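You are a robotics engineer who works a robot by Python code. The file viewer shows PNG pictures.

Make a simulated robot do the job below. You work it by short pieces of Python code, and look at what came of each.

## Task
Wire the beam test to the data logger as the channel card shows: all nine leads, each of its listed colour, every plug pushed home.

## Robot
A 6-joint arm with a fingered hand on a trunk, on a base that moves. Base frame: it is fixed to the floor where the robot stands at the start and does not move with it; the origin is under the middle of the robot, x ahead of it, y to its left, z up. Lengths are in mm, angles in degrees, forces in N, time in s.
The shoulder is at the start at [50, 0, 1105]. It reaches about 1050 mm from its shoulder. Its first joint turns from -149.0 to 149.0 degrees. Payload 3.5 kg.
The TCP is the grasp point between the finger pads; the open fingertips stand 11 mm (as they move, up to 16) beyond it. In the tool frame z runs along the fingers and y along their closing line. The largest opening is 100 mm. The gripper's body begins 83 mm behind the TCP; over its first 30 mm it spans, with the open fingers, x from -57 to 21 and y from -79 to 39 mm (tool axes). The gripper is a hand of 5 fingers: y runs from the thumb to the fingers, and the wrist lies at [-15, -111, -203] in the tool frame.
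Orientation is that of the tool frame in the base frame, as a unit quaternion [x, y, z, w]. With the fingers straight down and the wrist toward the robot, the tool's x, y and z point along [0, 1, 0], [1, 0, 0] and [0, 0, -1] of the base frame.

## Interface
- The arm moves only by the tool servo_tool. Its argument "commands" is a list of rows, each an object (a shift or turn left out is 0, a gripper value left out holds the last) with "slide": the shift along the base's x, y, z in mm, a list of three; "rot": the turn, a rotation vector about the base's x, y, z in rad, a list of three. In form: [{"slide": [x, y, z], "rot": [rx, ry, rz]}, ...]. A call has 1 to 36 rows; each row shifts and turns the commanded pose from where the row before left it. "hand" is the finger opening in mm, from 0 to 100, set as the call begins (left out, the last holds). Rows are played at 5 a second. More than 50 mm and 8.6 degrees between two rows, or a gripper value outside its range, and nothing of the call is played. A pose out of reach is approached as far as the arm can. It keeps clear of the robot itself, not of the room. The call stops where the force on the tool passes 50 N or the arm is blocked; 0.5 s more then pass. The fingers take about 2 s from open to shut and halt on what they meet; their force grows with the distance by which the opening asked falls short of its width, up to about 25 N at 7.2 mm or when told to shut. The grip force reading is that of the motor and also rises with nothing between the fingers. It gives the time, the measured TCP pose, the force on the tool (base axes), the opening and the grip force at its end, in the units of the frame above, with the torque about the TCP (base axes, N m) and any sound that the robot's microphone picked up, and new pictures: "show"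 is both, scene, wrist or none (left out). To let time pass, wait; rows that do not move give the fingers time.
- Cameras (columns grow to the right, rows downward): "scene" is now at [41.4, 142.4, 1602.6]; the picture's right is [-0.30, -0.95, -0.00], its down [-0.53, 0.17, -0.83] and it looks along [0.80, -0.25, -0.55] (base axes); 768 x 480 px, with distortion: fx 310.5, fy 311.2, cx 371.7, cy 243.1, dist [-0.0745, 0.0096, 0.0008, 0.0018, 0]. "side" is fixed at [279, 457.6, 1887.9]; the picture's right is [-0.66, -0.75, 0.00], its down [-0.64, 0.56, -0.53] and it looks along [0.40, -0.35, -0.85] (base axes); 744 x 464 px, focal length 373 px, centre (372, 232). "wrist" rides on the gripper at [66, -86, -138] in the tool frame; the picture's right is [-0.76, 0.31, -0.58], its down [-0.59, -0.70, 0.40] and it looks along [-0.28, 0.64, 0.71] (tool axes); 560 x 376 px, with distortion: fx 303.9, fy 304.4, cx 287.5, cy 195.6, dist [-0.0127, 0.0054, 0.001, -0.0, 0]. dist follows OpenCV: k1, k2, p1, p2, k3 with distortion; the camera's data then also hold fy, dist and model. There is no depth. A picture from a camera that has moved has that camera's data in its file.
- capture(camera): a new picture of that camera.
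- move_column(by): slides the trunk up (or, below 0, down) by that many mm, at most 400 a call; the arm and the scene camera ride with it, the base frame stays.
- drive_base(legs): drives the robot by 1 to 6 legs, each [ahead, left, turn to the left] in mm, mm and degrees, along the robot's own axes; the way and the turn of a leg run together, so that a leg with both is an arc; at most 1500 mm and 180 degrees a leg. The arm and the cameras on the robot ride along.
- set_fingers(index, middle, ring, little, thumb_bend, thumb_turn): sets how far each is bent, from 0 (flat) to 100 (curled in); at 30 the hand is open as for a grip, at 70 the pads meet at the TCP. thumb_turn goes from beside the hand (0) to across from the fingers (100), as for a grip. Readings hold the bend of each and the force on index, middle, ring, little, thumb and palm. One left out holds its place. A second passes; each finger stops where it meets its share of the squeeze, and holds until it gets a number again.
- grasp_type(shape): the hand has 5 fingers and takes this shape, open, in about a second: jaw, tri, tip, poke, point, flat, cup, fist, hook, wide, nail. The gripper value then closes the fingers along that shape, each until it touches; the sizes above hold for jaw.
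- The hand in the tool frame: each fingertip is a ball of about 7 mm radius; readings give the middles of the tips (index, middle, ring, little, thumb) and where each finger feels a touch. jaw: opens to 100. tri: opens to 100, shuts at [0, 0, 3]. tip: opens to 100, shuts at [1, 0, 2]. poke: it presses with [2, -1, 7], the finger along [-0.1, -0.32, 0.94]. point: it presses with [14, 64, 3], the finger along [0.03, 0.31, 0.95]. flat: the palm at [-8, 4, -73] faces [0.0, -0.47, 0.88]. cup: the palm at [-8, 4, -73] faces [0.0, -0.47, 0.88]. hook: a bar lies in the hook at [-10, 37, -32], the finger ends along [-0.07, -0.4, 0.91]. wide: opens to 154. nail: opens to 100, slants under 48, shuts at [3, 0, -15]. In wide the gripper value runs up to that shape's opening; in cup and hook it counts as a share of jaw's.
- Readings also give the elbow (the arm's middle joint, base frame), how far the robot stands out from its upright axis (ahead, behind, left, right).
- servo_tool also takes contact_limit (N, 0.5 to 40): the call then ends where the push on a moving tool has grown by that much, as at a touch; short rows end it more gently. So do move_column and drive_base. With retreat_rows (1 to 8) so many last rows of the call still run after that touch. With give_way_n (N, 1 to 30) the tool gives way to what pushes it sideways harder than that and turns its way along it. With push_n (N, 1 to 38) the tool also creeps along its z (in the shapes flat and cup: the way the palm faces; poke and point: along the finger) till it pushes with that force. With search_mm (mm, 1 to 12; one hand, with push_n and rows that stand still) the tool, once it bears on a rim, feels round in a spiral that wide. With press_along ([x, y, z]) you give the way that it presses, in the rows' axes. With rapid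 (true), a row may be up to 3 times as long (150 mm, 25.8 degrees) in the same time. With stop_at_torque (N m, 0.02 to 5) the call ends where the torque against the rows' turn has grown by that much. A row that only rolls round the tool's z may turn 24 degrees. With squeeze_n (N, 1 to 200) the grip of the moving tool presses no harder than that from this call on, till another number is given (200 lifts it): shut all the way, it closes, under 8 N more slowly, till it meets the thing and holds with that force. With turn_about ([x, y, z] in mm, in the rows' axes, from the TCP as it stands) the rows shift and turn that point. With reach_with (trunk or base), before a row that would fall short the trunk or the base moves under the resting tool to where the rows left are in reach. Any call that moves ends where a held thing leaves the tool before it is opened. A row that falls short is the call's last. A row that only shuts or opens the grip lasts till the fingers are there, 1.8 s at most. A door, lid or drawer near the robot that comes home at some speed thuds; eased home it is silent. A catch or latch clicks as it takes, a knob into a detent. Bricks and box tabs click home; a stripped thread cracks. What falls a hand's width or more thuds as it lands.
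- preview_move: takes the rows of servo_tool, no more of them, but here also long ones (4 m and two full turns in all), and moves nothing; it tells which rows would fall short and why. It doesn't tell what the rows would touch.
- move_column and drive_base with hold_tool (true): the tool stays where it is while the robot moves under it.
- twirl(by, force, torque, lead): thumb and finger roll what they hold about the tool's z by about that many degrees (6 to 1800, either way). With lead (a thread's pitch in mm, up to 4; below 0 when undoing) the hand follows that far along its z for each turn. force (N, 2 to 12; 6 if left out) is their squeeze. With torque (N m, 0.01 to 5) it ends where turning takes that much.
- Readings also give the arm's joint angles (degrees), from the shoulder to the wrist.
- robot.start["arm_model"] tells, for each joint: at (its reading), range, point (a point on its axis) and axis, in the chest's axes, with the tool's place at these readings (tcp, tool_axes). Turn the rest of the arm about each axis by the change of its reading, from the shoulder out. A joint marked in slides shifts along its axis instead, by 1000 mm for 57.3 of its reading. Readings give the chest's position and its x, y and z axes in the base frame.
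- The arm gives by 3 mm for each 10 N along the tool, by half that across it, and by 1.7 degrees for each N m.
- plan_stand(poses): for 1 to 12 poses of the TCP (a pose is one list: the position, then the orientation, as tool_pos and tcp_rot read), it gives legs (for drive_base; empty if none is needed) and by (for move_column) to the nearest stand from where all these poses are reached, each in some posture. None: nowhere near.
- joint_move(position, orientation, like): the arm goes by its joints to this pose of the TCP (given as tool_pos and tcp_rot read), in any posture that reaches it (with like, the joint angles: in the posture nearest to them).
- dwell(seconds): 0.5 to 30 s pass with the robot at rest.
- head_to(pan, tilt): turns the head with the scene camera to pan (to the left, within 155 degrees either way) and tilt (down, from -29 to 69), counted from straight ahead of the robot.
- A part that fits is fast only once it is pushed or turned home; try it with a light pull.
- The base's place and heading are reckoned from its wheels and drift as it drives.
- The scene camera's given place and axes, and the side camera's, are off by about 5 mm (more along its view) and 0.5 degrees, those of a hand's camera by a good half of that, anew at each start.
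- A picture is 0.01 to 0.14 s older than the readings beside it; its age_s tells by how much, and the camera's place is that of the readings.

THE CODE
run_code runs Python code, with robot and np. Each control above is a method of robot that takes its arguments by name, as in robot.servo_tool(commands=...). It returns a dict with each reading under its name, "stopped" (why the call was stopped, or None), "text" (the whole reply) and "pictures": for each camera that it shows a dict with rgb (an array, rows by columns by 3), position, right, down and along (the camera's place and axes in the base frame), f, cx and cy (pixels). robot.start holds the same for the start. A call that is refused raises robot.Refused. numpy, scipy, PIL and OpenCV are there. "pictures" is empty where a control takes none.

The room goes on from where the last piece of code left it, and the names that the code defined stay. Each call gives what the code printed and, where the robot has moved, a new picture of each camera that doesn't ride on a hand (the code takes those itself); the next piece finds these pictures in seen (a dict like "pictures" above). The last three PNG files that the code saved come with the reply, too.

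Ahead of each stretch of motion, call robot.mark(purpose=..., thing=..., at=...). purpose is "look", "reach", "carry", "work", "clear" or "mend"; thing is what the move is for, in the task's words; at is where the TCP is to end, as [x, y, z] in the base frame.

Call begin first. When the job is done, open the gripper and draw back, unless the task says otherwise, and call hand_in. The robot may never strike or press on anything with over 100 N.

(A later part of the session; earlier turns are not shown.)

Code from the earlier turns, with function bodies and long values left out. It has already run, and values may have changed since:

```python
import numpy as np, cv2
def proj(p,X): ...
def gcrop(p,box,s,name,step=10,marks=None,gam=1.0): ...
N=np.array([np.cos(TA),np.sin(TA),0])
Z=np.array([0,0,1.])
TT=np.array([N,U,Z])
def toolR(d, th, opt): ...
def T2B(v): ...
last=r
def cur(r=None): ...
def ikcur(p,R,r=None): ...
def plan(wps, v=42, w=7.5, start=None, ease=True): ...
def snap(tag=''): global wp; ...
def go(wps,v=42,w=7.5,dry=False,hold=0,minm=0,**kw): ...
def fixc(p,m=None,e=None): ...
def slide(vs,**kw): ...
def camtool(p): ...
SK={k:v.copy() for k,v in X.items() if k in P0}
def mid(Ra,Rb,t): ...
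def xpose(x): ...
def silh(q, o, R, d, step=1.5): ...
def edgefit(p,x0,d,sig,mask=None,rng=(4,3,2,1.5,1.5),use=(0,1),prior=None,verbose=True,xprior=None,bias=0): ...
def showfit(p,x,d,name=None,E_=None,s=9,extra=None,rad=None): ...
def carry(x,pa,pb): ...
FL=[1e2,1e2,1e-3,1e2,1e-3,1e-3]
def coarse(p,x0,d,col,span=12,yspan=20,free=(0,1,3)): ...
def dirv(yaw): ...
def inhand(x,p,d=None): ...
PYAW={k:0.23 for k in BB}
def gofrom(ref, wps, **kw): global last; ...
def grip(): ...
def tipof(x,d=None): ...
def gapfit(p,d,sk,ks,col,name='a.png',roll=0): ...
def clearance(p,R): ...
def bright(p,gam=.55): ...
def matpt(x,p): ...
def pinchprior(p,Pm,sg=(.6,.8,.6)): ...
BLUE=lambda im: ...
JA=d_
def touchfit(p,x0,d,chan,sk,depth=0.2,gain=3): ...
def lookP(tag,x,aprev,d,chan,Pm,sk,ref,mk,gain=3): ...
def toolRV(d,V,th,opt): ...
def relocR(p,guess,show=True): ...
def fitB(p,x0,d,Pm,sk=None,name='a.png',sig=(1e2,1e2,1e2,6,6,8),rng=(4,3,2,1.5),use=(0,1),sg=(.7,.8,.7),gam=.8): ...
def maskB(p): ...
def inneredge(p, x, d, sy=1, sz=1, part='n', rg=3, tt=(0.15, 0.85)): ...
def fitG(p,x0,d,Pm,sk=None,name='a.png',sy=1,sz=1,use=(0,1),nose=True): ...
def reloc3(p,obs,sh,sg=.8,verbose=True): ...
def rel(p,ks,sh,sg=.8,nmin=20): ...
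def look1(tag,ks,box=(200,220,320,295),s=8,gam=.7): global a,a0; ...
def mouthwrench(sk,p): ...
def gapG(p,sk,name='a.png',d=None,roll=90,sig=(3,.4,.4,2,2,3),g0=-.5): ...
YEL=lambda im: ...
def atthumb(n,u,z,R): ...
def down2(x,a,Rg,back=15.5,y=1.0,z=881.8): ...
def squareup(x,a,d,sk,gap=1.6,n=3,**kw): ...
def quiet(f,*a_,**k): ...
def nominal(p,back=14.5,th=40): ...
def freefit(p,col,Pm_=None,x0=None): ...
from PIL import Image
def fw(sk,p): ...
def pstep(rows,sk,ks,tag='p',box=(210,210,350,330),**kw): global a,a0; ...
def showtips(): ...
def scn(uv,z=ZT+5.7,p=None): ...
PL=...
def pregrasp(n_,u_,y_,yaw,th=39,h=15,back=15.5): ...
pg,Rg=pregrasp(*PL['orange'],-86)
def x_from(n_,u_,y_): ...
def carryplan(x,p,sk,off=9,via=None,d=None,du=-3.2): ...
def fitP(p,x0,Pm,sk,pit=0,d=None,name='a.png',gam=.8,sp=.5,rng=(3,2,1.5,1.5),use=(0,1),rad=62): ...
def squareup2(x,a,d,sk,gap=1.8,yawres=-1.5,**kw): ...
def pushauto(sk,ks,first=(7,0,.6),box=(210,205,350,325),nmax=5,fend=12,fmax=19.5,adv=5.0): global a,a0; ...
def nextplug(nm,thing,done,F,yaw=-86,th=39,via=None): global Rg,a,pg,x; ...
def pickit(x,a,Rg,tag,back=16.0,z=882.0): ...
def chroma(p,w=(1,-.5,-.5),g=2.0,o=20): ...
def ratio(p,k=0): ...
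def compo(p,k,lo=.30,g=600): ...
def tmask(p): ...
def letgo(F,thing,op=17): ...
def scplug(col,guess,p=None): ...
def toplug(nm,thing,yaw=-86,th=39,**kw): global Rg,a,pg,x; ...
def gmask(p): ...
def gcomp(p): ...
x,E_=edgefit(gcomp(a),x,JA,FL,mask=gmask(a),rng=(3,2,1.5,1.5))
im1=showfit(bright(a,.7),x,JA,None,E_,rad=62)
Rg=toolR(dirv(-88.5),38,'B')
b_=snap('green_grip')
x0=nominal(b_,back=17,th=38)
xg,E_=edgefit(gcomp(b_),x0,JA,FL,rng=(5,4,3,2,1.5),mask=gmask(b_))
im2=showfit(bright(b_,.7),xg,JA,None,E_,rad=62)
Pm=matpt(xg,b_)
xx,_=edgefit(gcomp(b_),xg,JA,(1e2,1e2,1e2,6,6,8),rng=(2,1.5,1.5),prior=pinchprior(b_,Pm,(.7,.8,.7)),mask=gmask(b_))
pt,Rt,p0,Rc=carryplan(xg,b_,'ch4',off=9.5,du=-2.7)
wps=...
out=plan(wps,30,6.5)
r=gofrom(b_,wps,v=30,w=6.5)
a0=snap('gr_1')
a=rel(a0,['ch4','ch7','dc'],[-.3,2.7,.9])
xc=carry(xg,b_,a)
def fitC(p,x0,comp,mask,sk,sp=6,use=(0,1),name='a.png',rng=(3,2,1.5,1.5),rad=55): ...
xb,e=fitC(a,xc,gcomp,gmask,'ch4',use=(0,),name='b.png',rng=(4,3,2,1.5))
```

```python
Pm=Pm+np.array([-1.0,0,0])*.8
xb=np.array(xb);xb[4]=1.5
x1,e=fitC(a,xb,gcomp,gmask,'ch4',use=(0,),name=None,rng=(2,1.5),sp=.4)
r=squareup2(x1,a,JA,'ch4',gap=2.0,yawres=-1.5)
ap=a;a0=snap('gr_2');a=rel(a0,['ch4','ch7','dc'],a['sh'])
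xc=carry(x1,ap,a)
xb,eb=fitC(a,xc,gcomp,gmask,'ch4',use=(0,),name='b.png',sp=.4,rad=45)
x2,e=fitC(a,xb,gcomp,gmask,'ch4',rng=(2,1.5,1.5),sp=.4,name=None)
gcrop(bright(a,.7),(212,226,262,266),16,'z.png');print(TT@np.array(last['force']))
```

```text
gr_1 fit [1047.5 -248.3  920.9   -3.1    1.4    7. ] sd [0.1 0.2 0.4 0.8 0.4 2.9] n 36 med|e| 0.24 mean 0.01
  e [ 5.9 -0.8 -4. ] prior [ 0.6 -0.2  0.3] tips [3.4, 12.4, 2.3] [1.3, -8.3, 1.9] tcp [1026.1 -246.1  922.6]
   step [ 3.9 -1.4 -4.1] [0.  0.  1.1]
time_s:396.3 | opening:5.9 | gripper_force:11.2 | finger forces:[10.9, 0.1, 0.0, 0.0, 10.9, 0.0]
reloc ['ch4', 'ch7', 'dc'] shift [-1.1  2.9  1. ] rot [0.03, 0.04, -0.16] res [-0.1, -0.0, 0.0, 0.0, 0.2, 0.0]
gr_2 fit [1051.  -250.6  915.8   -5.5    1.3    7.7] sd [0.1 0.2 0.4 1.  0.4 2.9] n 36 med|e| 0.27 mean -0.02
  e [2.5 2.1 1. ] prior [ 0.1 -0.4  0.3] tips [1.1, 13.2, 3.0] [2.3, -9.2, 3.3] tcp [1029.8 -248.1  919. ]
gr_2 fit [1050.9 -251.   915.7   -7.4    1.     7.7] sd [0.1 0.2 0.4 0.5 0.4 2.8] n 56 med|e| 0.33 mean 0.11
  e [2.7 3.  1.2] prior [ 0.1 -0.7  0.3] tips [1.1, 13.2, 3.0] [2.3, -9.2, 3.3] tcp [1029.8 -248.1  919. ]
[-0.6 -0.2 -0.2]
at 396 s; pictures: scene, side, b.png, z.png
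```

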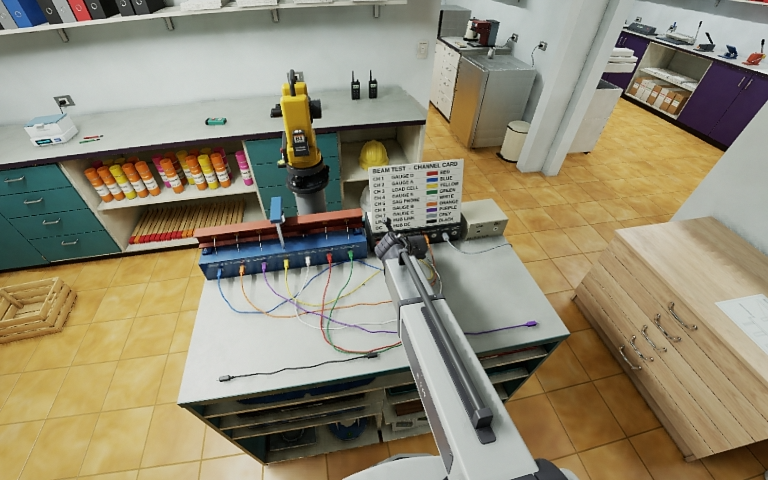

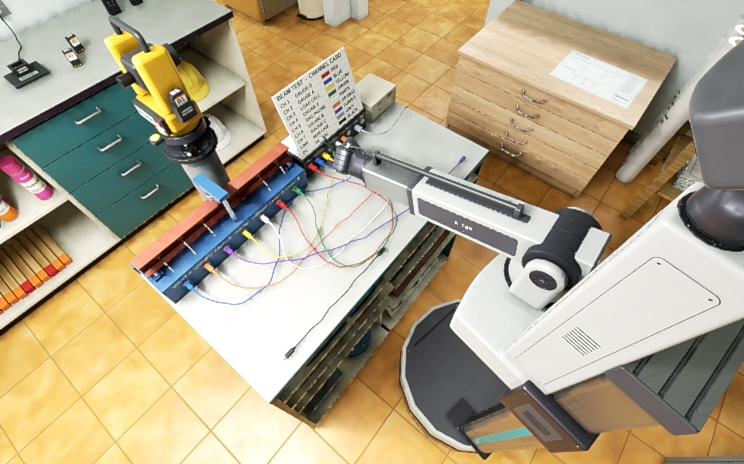

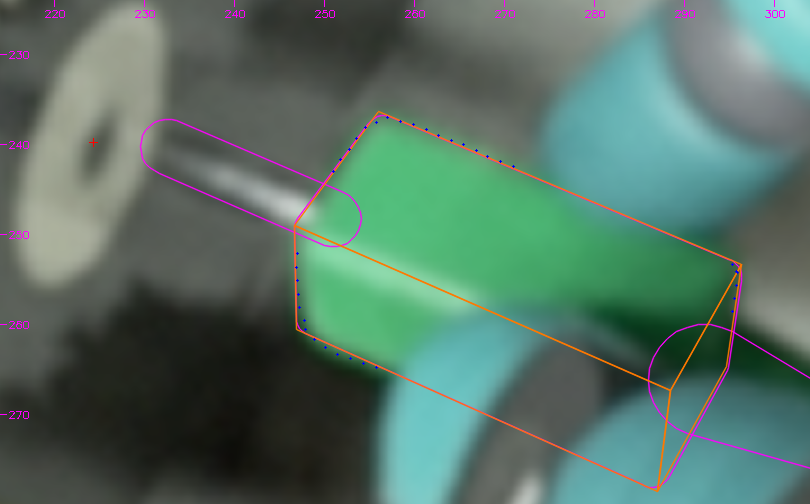

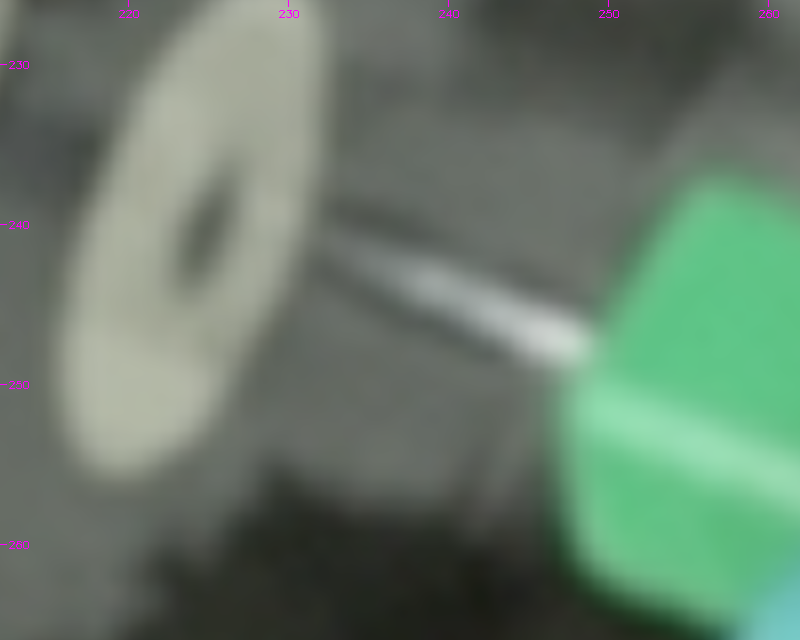

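```python
ims=[]
for pit in (0,-1.5,-3):
    x0=np.array(xb);x0[4]=pit;x0[3]=-6.5+pit*.5
    xx,e=fitC(a,x0,gcomp,gmask,'ch4',use=(0,),name=None,sp=.2,rng=(2,1.5,1.5))
    o,R=xpose(xx);S=silh(fixc(a),o,R,JA)[1];print('   tip x',min(P[:,0].min() for P in S))
xx,e=fitC(a,x0,gcomp,gmask,'ch4',use=(0,),name=None,sp=6,rng=(2,1.5,1.5))
xx,_=edgefit(gcomp(b_),xg,JA,(1e2,1e2,1e2,6,6,8),rng=(2,1.5,1.5),prior=pinchprior(b_,Pm+[.8,0,0],(.7,.8,.4)),mask=gmask(b_),use=(0,))
o,R=xpose(xg);print('table tip x',min(P[:,0].min() for P in silh(fixc(b_),o,R,JA)[1]))
im1=gcrop(bright(b_,.6),(222,228,312,278),11,None);im2=gcrop(bright(a,.6),(222,228,312,278),11,None);Image.fromarray(np.vstack([im1,im2])).save('z.png')
```

```text
gr_2 fit [1051.  -250.7  915.5   -5.3   -0.     8.8] sd [0.1 0.2 0.4 0.8 0.2 2.9] n 36 med|e| 0.21 mean -0.06
  e [2.5 2.2 1.6] prior [ 0.2 -0.3  0.2] tips [1.1, 13.2, 3.0] [2.3, -9.2, 3.3] tcp [1029.8 -248.1  919. ]
   tip x 229.69717
gr_2 fit [1051.  -250.9  915.2   -6.2   -1.5    9.2] sd [0.1 0.2 0.4 0.8 0.2 2.8] n 36 med|e| 0.2 mean -0.05
  e [2.5 2.6 2.3] prior [ 0.4 -0.3  0.2] tips [1.1, 13.2, 3.0] [2.3, -9.2, 3.3] tcp [1029.8 -248.1  919. ]
   tip x 230.16077
gr_2 fit [1051.  -251.1  914.9   -7.    -3.     9.8] sd [0.1 0.2 0.4 1.1 0.2 2.7] n 35 med|e| 0.2 mean -0.02
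  e [2.6 2.9 3. ] prior [ 0.5 -0.4  0.1] tips [1.1, 13.2, 3.0] [2.3, -9.2, 3.3] tcp [1029.8 -248.1  919. ]
   tip x 230.61017
gr_2 fit [1051.  -251.1  914.7   -7.1   -4.2   10.3] sd [0.1 0.3 0.5 1.1 1.7 3. ] n 34 med|e| 0.21 mean -0.05
  e [2.6 3.  3.6] prior [ 0.6 -0.3  0.1] tips [1.1, 13.2, 3.0] [2.3, -9.2, 3.3] tcp [1029.8 -248.1  919. ]
green_grip fit [ 715.8 -532.6  877.1  -91.1   -1.7   -2. ] sd [0.3 0.1 0.5 1.2 1.9 2. ] n 32 med|e| 0.17 mean 0.05
table tip x 232.13919
at 396 s; pictures: z.png
```

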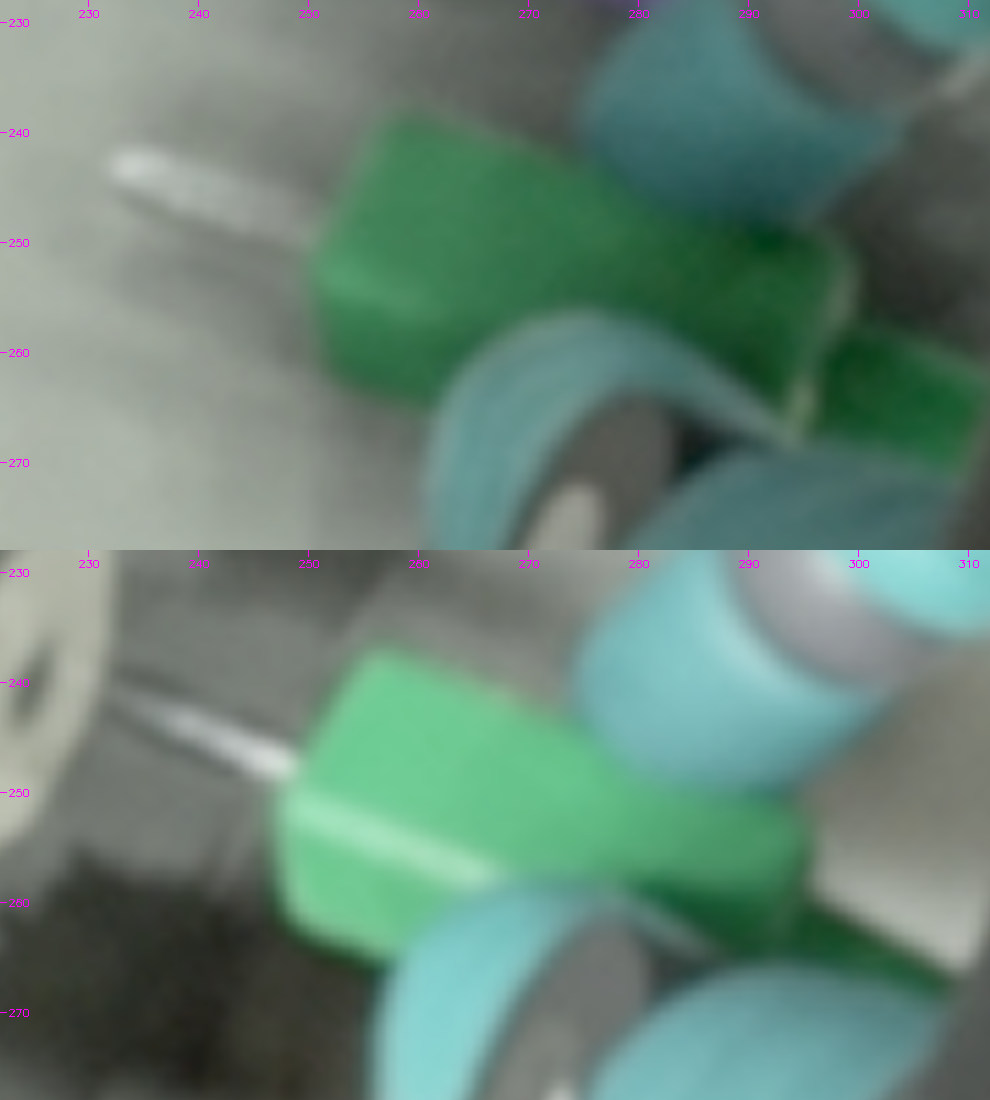

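```python
x0=np.array(xb);x0[4]=-1.7;x2,e=fitC(a,x0,gcomp,gmask,'ch4',use=(0,),name=None,sp=.2,rng=(2,1.5,1.5))
r=slide([[0,1.5,1.3],[.6,1.1,.9],[2,0,0],[2,0,0],[2,-.3,0]],contact_limit=2.5)
ap=a;a0=snap('gr_3');a=rel(a0,['ch4','ch7','dc'],a['sh'])
x3,e=fitC(a,carry(x2,ap,a),gcomp,gmask,'ch4',rad=45,use=(0,),sp=1.5);mouthwrench('ch4',a);
```

```text
gr_2 fit [1051.  -250.9  915.2   -6.2   -1.7    9.1] sd [0.1 0.2 0.4 0.8 0.2 2.8] n 36 med|e| 0.2 mean -0.05
  e [2.5 2.6 2.4] prior [ 0.4 -0.3  0.2] tips [1.1, 13.2, 3.0] [2.3, -9.2, 3.3] tcp [1029.8 -248.1  919. ]
time_s:397.8 | opening:7.3 | gripper_force:11.6 | finger forces:[10.3, 0.0, 0.0, 0.1, 10.0, 0.0]
   table [1036.5 -249.7  919.7] F [-0.9 -0.6  0.3] M [-0.004, -0.02, 0.01]
reloc ['ch4', 'ch7', 'dc'] shift [-0.6  2.8  1. ] rot [0.1, -0.0, -0.15] res [-0.2, -0.1, 0.1, -0.0, 0.1, 0.2]
gr_3 fit [1055.8 -249.2  917.5   -4.8   -3.2    8.8] sd [0.1 0.3 0.4 1.3 1.2 3. ] n 33 med|e| 0.2 mean -0.12
  e [-2.3  0.5  0.5] prior [ 0.3 -0.4  0.1] tips [1.1, 13.2, 3.0] [1.5, -7.7, 2.8] tcp [1035.2 -246.1  921.8]
   F [-0.9 -0.6  0.3] r [32.7 -3.8 -4.6] couple [  0. -14.  34.] tips [1.1, 13.2, 3.0] [1.5, -7.7, 2.8] 10.3 10.0 [[1.2, 9.2, 2.5], None, None, None, [0.8, -2.9, 1.6]]
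at 398 s; pictures: scene, side, a.png
```

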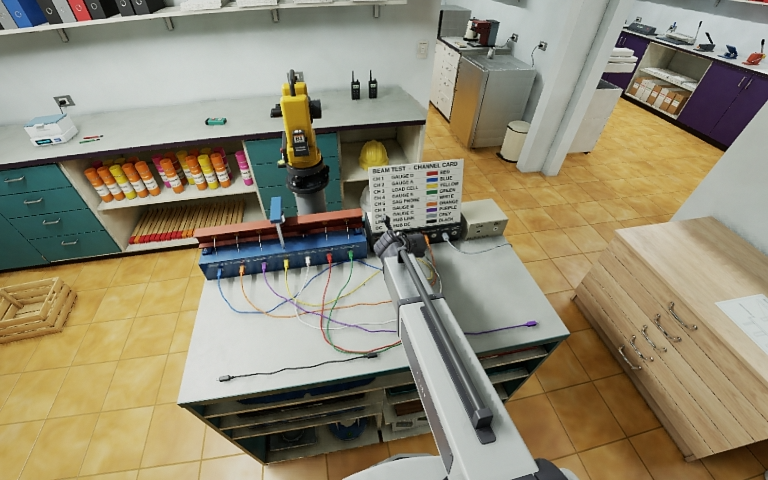

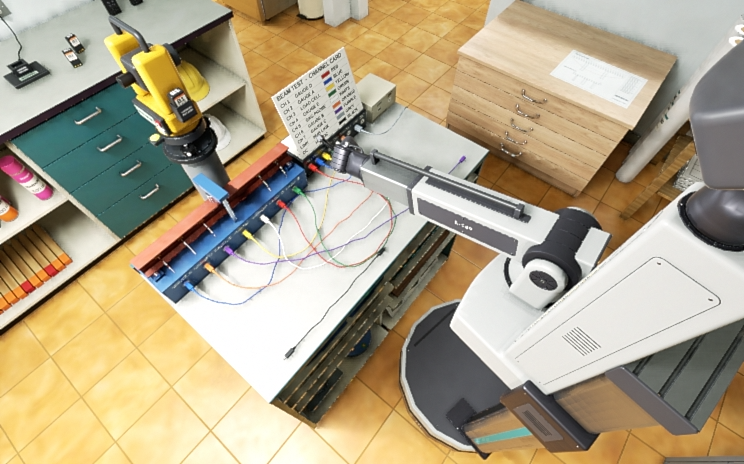

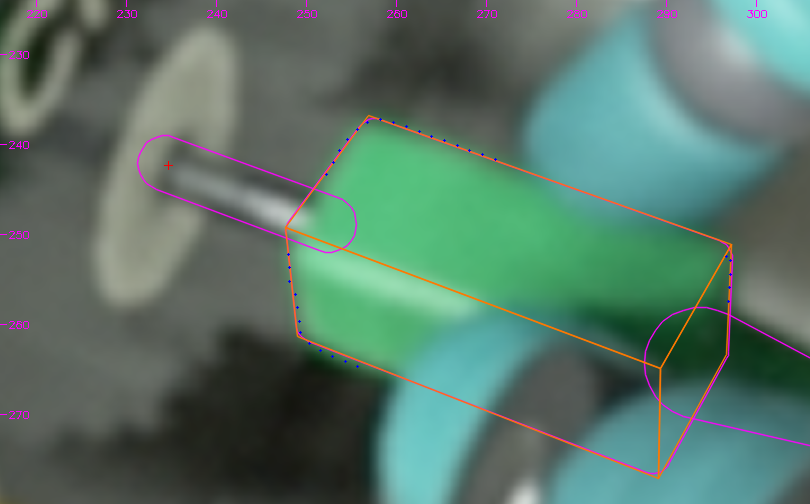

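```python
robot.mark(purpose='work',thing='push green plug home in CH4',at=[float(v) for v in cur()[0]+T2B([12,0,0])])
F,heard=pushauto('ch4',['ch7','dc'],first=(9.5,-.9,-.6),fend=8.5)
a_=gcomp(a);xg_,E_=edgefit(a_,np.r_[TT@SK['ch4']+[-.5,0,0],PYAW['ch4'],0,5],JA,[1e2,1e2,.2,3,1.5,6],use=(0,),rng=(3,2,1.5,1.5),mask=gmask(a));print((TT@SK['ch4'])[0]-xg_[0])
```

```text
time_s:398.8 | opening:7.4 | gripper_force:25.6 | finger forces:[21.3, 0.0, 0.0, 0.1, 20.7, 0.0]
   table [1044.2 -250.   920.8] F [-5.3 -1.9  0.2] M [-0.02, 0.004, -0.05]
reloc ['ch7', 'dc'] shift [-1.3  3.4  0.8] rot [-0.01, 0.03, -0.09] res [-0.1, 0.1, 0.2, -0.1]
   F [-5.3 -1.9  0.2] r [25.6 -1.8 -3.6] couple [-13. -11.   7.] tips [1.1, 13.2, 3.0] [-0.6, -6.3, 2.1] 21.3 20.7 [[1.0, 8.6, 3.6], None, None, None, [0.2, -3.0, 2.5]]
   tcp [1042.3 -248.   920.8]
time_s:399.8 | opening:7.8 | gripper_force:24.9 | finger forces:[24.2, 0.0, 0.0, 0.1, 24.7, 0.0]
   table [1046.2 -251.2  921.8] F [-14.6   0.1   2.1] M [0.02, -0.004, -0.13]
reloc ['ch7', 'dc'] shift [-2.   2.7  1.5] rot [-0.05, 0.01, -0.13] res [-0.1, -0.1, 0.2, 0.1]
   F [-14.6   0.1   2.1] r [23.  -2.9 -4.6] couple [ 25. -23. -89.] tips [1.1, 13.2, 3.0] [-0.9, -7.2, 2.1] 24.2 24.7 [[0.7, 9.6, 3.2], None, None, None, [-0.5, -2.5, 1.6]]
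   tcp [1044.9 -247.   921.8]
time_s:400.6 | opening:7.9 | gripper_force:25.1 | finger forces:[24.2, 0.1, 0.1, 0.0, 23.5, 0.1] | heard:snap
   table [1050.  -249.9  920.8] F [-12.6  -1.    1.6] M [-0.018, 0.013, -0.08]
reloc ['ch7', 'dc'] shift [-1.2  3.3  1. ] rot [0.1, -0.01, -0.04] res [-0.2, -0.1, 0.2, 0.2]
   F [-12.6  -1.    1.6] r [19.2 -3.2 -4.2] couple [ -8.  -9. -20.] tips [1.1, 13.2, 3.0] [-0.2, -7.3, 2.1] 24.2 23.5 [[1.1, 9.8, 3.1], None, None, None, [-0.1, -1.2, 2.0]]
   tcp [1048.7 -246.7  921.4]
p fit [1067.1 -249.8  917.1   -0.4   -0.9   -5.2] sd [0.2 0.2 0.2 1.  1.3 1.9] n 31 med|e| 0.3 mean 0.1
0.8197104064213363
at 401 s; pictures: scene, side, z.png
```

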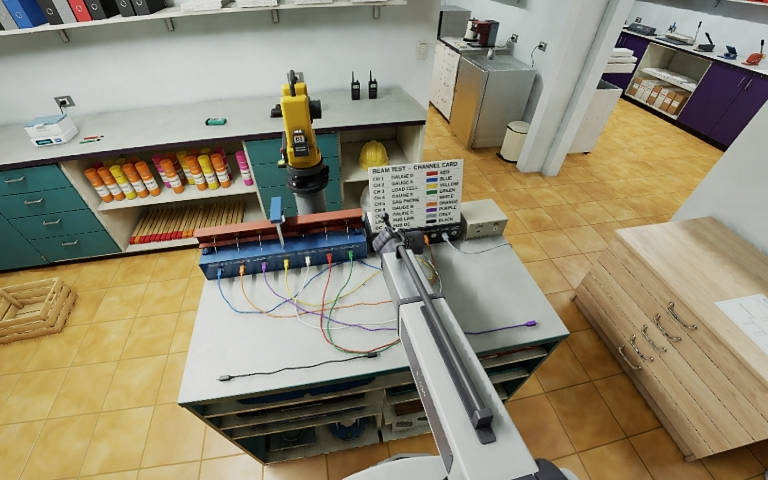

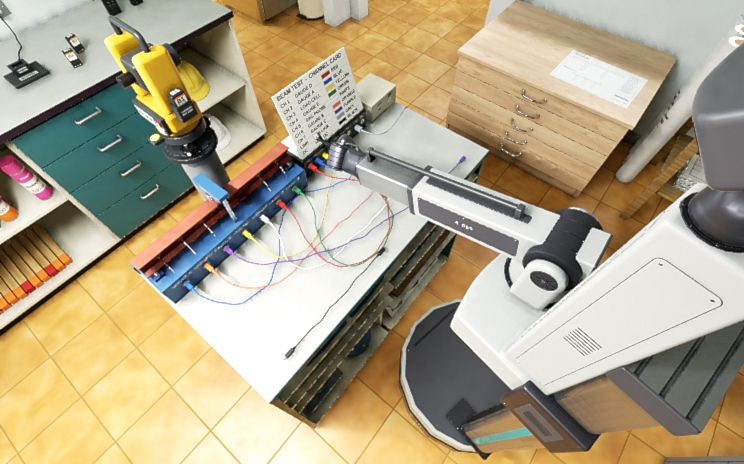

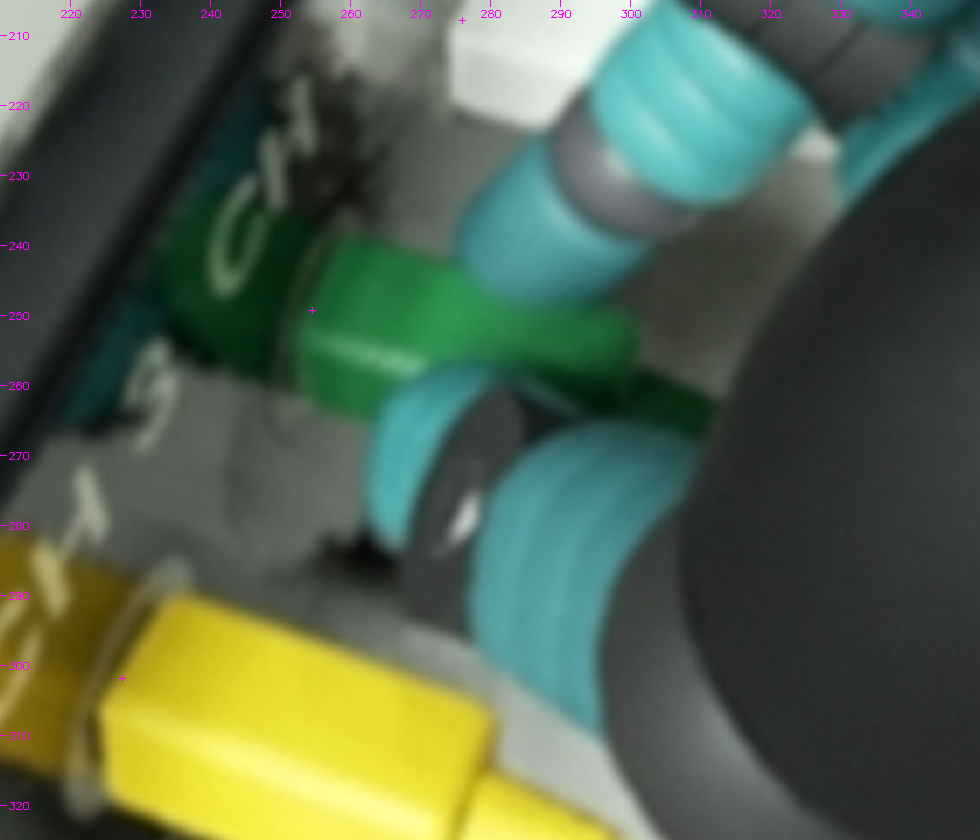

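```python
r=letgo(F,'green plug in CH4')
a0=snap('gr_done');a=rel(a0,['ch7','dc'],a['sh'])
gcrop(bright(a,.8),(200,150,340,340),5,'z.png',marks=proj(fixc(a),[SK[k] for k in SK]))
xg_,E_=edgefit(gcomp(a),np.r_[TT@SK['ch4']+[-.5,0,0],PYAW['ch4'],0,0],JA,[1e2,1e2,.2,3,1.5,6],use=(0,),rng=(3,2,1.5,1.5),mask=gmask(a));gap=(TT@SK['ch4'])[0]-xg_[0];print('gap',gap)
_=gapfit(a,JA,'ch3',None,None,name=None,roll=20)
if gap<1.4:
    a=toplug('purple','purple plug (logger end)',yaw=-88,th=38)
    x0=coarse(a,x_from(*PL['purple']),JA,'purple',span=10);print(x0)
    x,E_=edgefit(bright(a,.7),x0,JA,FL);showfit(bright(a,.7),x,JA,'a.png',E_,rad=80);
```

```text
time_s:402.4 | opening:20.0 | gripper_force:0.0 | finger forces:[0.1, 0.0, 0.0, 0.1, 0.1, 0.0]
   table [1031.1 -249.1  939.3] F [-0.   0.4 -0.1] M [0.0, 0.0, -0.01]
reloc ['ch7', 'dc'] shift [-2.   3.2  0.5] rot [0.05, 0.06, -0.09] res [-0.1, -0.1, 0.1, 0.1]
gr_done fit [1067.2 -249.3  917.2   -1.9   -2.6   14.5] sd [0.2 0.2 0.2 0.9 1.3 4.2] n 53 med|e| 0.56 mean -0.35
gap 0.7350838931533872
gr_done fit [1067.  -214.8  917.3   -0.8   -1.7   22.2] sd [0.1 0.1 0.2 0.5 1.2 2.5] n 62 med|e| 0.19 mean -0.16
   gap ch3 1.2 side 1.1
clearance (19.9, 'table', 6) margin 3.058805449083934 L 530.392818730372
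time_s:405.7 | opening:16.7 | gripper_force:0.0 | finger forces:[0.0, 0.0, 0.1, 0.0, 0.0, 0.1]
   table [ 691.1 -531.7  898.2] err [2.3 0.9 1.4] [-0.3 -0.6  0.2] F [ 0.3 -0.4  0.3]
[ 686.2 -552.4  877.7  -90.2   -0.     0. ]
purple_pre fit [ 686.5 -551.7  877.7  -90.8   -0.    -0. ] sd [0.1 0.1 0.  0.4 0.  0. ] n 66 med|e| 0.34 mean 0.07
at 406 s; pictures: scene, side, z.png, a.png
```

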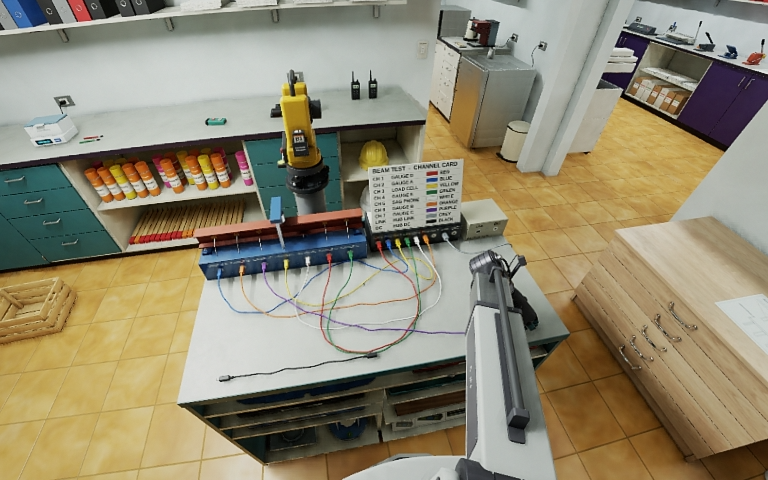

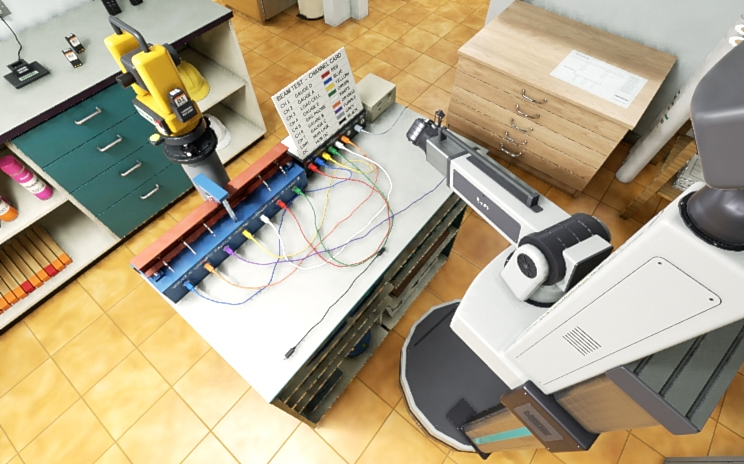

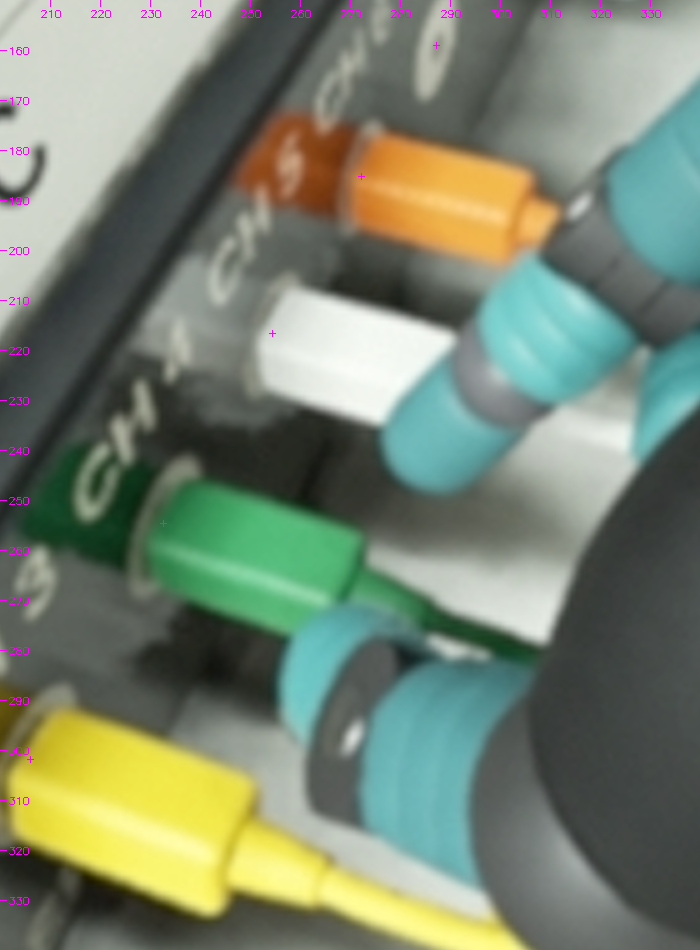

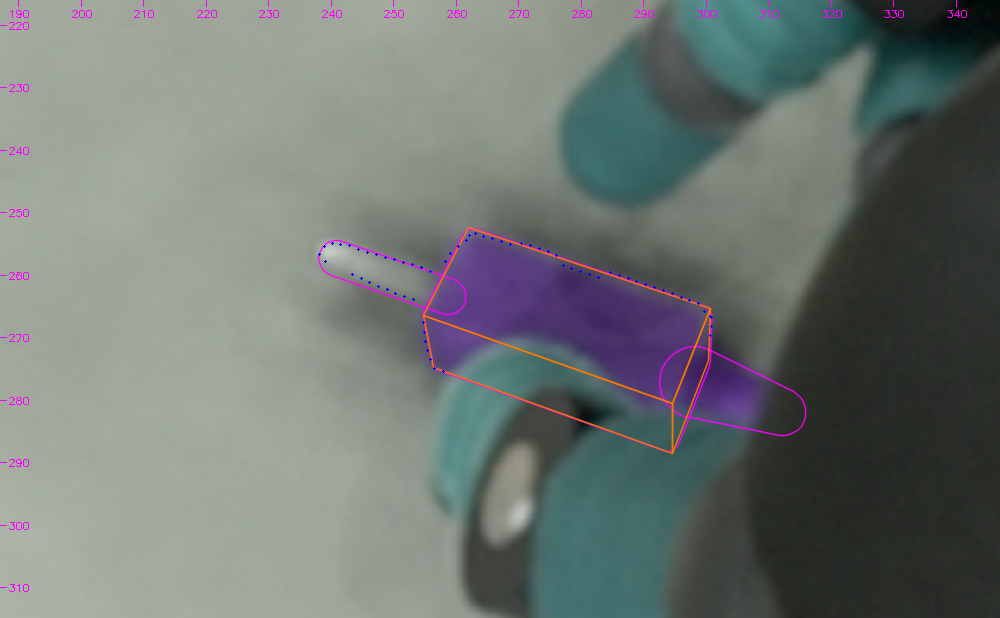

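```python
def pcomp(p): return compo(p,(.3,-1,.7),lo=-.04,g=900)
def pmask(p):
    m=gmask(p);return m
r=down2(x,a,Rg,back=17.3,y=1.0,z=881.6)
r=grip();print(r['finger forces'],TT@np.array(r['force']))
b_=snap('purple_grip')
x0=nominal(b_,back=17,th=38);x0[2]=877.7;x0[4]=0;print(x0)
xg,E_=edgefit(pcomp(b_),x0,JA,FL,rng=(5,4,3,2,1.5),mask=pmask(b_));im2=showfit(bright(b_,.7),xg,JA,'a.png',E_,rad=62);inhand(xg,b_,JA);Pm=matpt(xg,b_);print('Pm',Pm)
xx,_=edgefit(pcomp(b_),xg,JA,(1e2,1e2,1e2,6,6,8),rng=(2,1.5,1.5),prior=pinchprior(b_,Pm,(.7,.8,.4)),mask=pmask(b_),use=(0,));pb0=xx[4]
```

```text
time_s:407.2 | opening:17.7 | gripper_force:0.0 | finger forces:[0.0, 0.0, 0.0, 0.0, 2.0, 0.0]
   moved [ -2.9   0.2 -18.3] F [-1.   1.3  2.1] [None, None, None, None, [-4.6, -16.6, 11.3]] [ 686.3 -531.5  881.2]
time_s:408.5 | opening:11.2 | gripper_force:11.7 | finger forces:[8.3, 0.0, 0.0, 0.1, 8.4, 0.0]
   table [ 685.7 -533.2  880.7] F [ 0.3 -0.8  0.7] M [-0.002, -0.01, 0.04]
[0.5, 11.1, 2.0] [1.8, -11.3, 1.6] [[0.6, 7.0, 2.3], None, None, None, [0.5, -5.9, 2.2]]
[8.3, 0.0, 0.0, 0.1, 8.4, 0.0] [ 0.3 -0.8  0.7]
[ 686.9 -551.9  877.7  -88.2    0.     0. ]
purple_grip fit [ 686.8 -551.2  877.7  -88.    -0.     0. ] sd [0.1 0.1 0.  0.4 0.  0. ] n 56 med|e| 0.23 mean 0.05
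   centre in tool [ 1.2 -0.   6.4] tcp [ 686.2 -532.9  882. ]
Pm [-16.3   0.1   3.6]
purple_grip fit [ 686.8 -551.2  877.4  -88.1   -1.7    0.1] sd [0.4 0.2 0.6 1.6 2.4 2.5] n 30 med|e| 0.16 mean -0.09
at 409 s; pictures: scene, side, a.png
```

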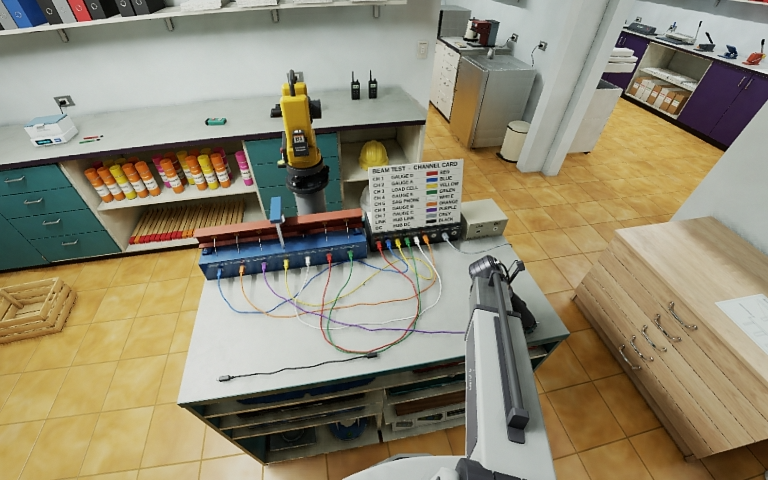

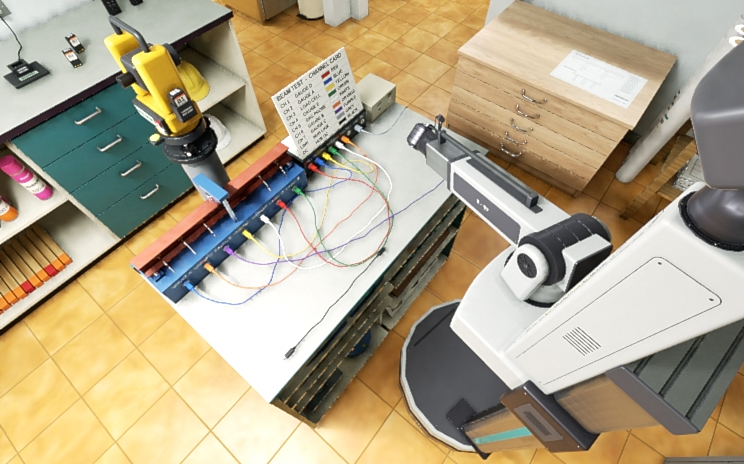

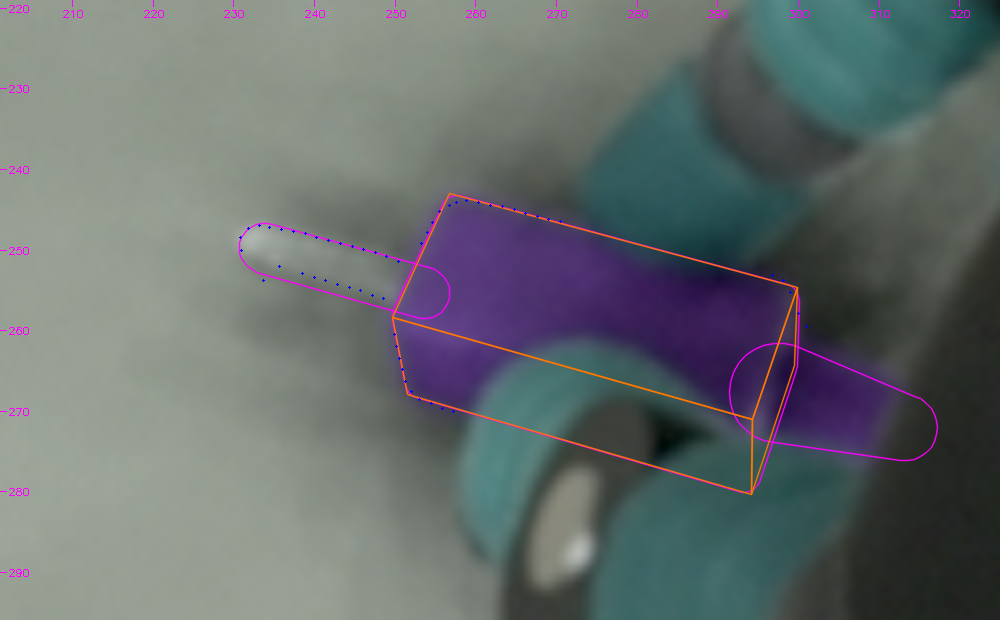

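```python
x0=np.array(xg);x0[2]=878.3
xg,E_=edgefit(pcomp(b_),x0,JA,FL,rng=(2,1.5),mask=pmask(b_));Pm=matpt(xg,b_);print(Pm)
pt,Rt,p0,Rc=carryplan(xg,b_,'ch7',off=10.5,du=-2.8);pt=pt-Z*.8;print(TT@pt)
wps=[(p0+T2B([4,3,22]),Rc),(T2B([770,-510,940]),mid(Rc,Rt,.18)),(T2B([890,-440,955]),mid(Rc,Rt,.55)),(T2B([972,-372,945]),mid(Rc,Rt,.9)),(pt-N*20+Z*5,Rt),(pt,Rt)]
out=plan(wps,30,6.5);print(len(out),min(clearance(p,R) for p,R in out),min(ikcur(p,R)[0] for p,R in out))
robot.mark(purpose='carry',thing='purple plug to CH7',at=[float(v) for v in pt+N*24])
r=gofrom(b_,wps,v=30,w=6.5)
a0=snap('pu_1');a=rel(a0,['ch7','dc'],[-1.,2.9,.8])
xc=carry(xg,b_,a)
xb,e=fitC(a,xc,pcomp,pmask,'ch7',use=(0,),name='b.png',rng=(4,3,2,1.5))
x1,e=fitC(a,xb,pcomp,pmask,'ch7',rng=(2,1.5,1.5),name=None)
Image.fromarray(a['rgb']).resize((1120,752),Image.LANCZOS).save('w.png')
```

```text
purple_grip fit [ 687.1 -551.   878.3  -88.3   -0.     0. ] sd [0.1 0.1 0.  0.4 0.  0. ] n 58 med|e| 0.27 mean 0.16
[-16.1  -0.3   3. ]
[1023.8 -354.6  920.4]
17 (20.6, 'table', 6) 2.7812609611787593
time_s:412.4 | opening:5.4 | gripper_force:11.7 | finger forces:[17.7, 0.0, 0.1, 0.1, 17.7, 0.0]
   table [1024.5 -353.3  920.4] err [0.6 1.3 0. ] [-0.2  0.6  0.3] F [-0.4  0.2 -1. ]
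reloc ['ch7', 'dc'] shift [-0.5  2.2  0.3] rot [0.07, 0.0, -0.09] res [-0.1, -0.2, 0.1, 0.3]
pu_1 fit [1043.8 -354.1  917.2  -13.2   -3.7   15.2] sd [0.1 0.3 0.4 0.9 1.5 3.3] n 34 med|e| 0.3 mean -0.11
  e [9.  5.5 0.9] prior [2.  0.4 0.3] tips [1.1, 9.6, 2.4] [3.2, -9.7, 2.7] tcp [1023.2 -351.1  920.8]
pu_1 fit [1043.8 -354.6  916.9  -15.2   -5.5   19.5] sd [0.1 0.2 0.4 0.6 1.2 3.1] n 45 med|e| 0.17 mean 0.09
  e [9.2 6.6 1.7] prior [2.1 0.7 0.3] tips [1.1, 9.6, 2.4] [3.2, -9.7, 2.7] tcp [1023.2 -351.1  920.8]
at 413 s; pictures: scene, side, b.png, w.png
```

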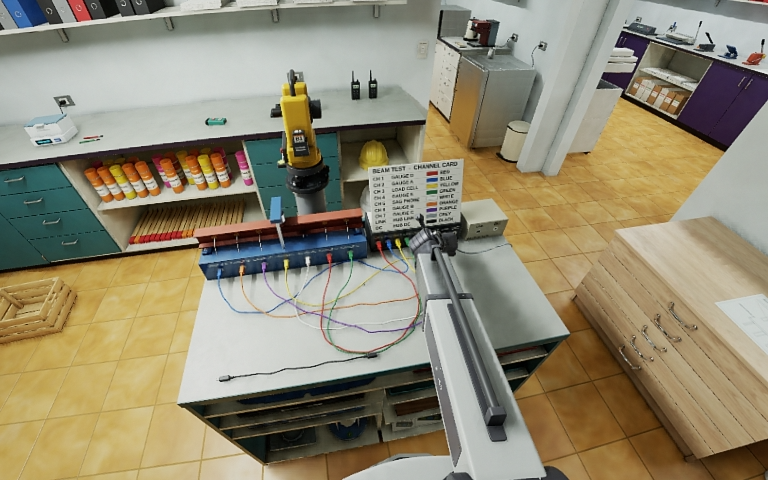

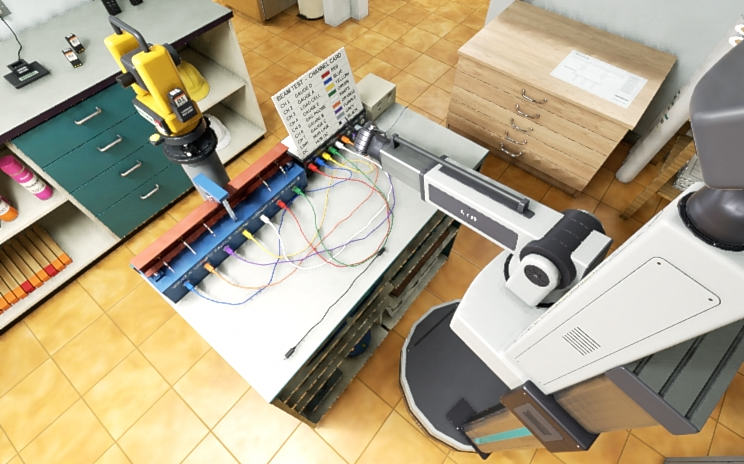

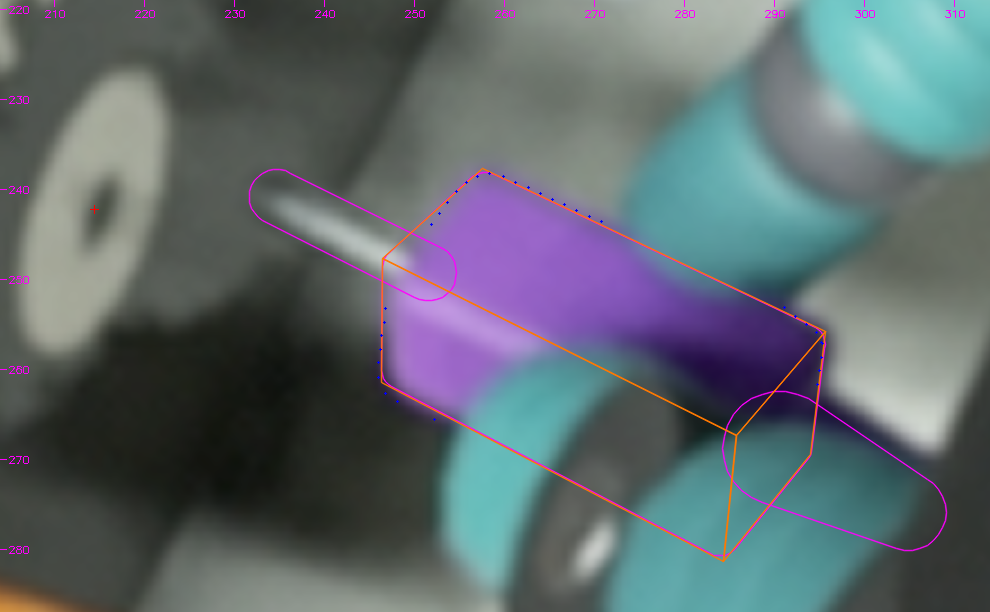

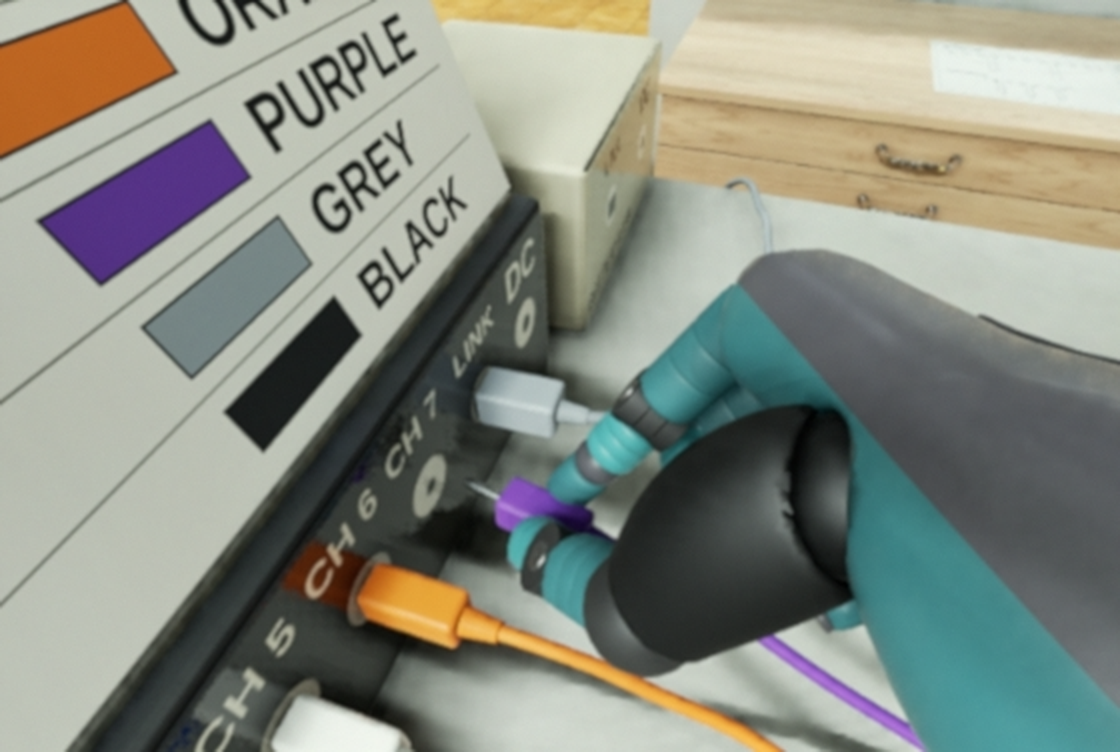

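```python
Pm=Pm+np.array([-1.0,0,0])*.8
xb=np.array(xb);xb[4]=-2
x1,e=fitC(a,xb,pcomp,pmask,'ch7',use=(0,),name=None,rng=(2,1.5),sp=.4)
r=squareup2(x1,a,JA,'ch7',gap=2.2,yawres=-3)
ap=a;a0=snap('pu_2');a=rel(a0,['ch7','dc'],a['sh'])
xc=carry(x1,ap,a)
xb,eb=fitC(a,xc,pcomp,pmask,'ch7',use=(0,),name='b.png',sp=.4,rad=45)
x2,e=fitC(a,xb,pcomp,pmask,'ch7',rng=(2,1.5,1.5),sp=6,name=None,use=(0,))
gcrop(bright(a,.7),(212,226,262,266),16,'z.png');print(TT@np.array(last['force']))
```

```text
pu_1 fit [1044.  -354.3  917.1  -12.7   -2.1   16.7] sd [0.1 0.3 0.4 0.6 0.4 3.1] n 33 med|e| 0.28 mean -0.03
  e [8.8 5.6 0.6] prior [1.  0.6 0.2] tips [1.1, 9.6, 2.4] [3.2, -9.7, 2.7] tcp [1023.2 -351.1  920.8]
   step [6.  0.  0.7] [0.  0.  9.1]
time_s:413.5 | opening:8.6 | gripper_force:10.7 | finger forces:[9.9, 0.0, 0.1, 0.0, 9.9, 0.0]
reloc ['ch7', 'dc'] shift [-0.9  2.8  0.3] rot [0.04, 0.02, -0.07] res [-0.1, -0.0, 0.2, 0.0]
pu_2 fit [1051.4 -348.9  916.8    1.2   -1.9   15.8] sd [0.2 0.2 0.4 0.7 0.4 3.4] n 32 med|e| 0.18 mean -0.11
  e [ 1.  -3.2  0.9] prior [ 0.7  0.5 -0.2] tips [2.9, 11.2, 2.6] [3.1, -11.4, 3.3] tcp [1030.1 -350.6  920. ]
pu_2 fit [1051.4 -348.6  917.3    2.7    0.9   13.7] sd [0.2 0.3 0.5 1.2 1.9 3.8] n 33 med|e| 0.19 mean -0.07
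  e [ 1.1 -3.9 -0.3] prior [ 0.4  0.6 -0.1] tips [2.9, 11.2, 2.6] [3.1, -11.4, 3.3] tcp [1030.1 -350.6  920. ]
[-0.3  0.4 -0.6]
at 414 s; pictures: scene, side, b.png, z.png
```

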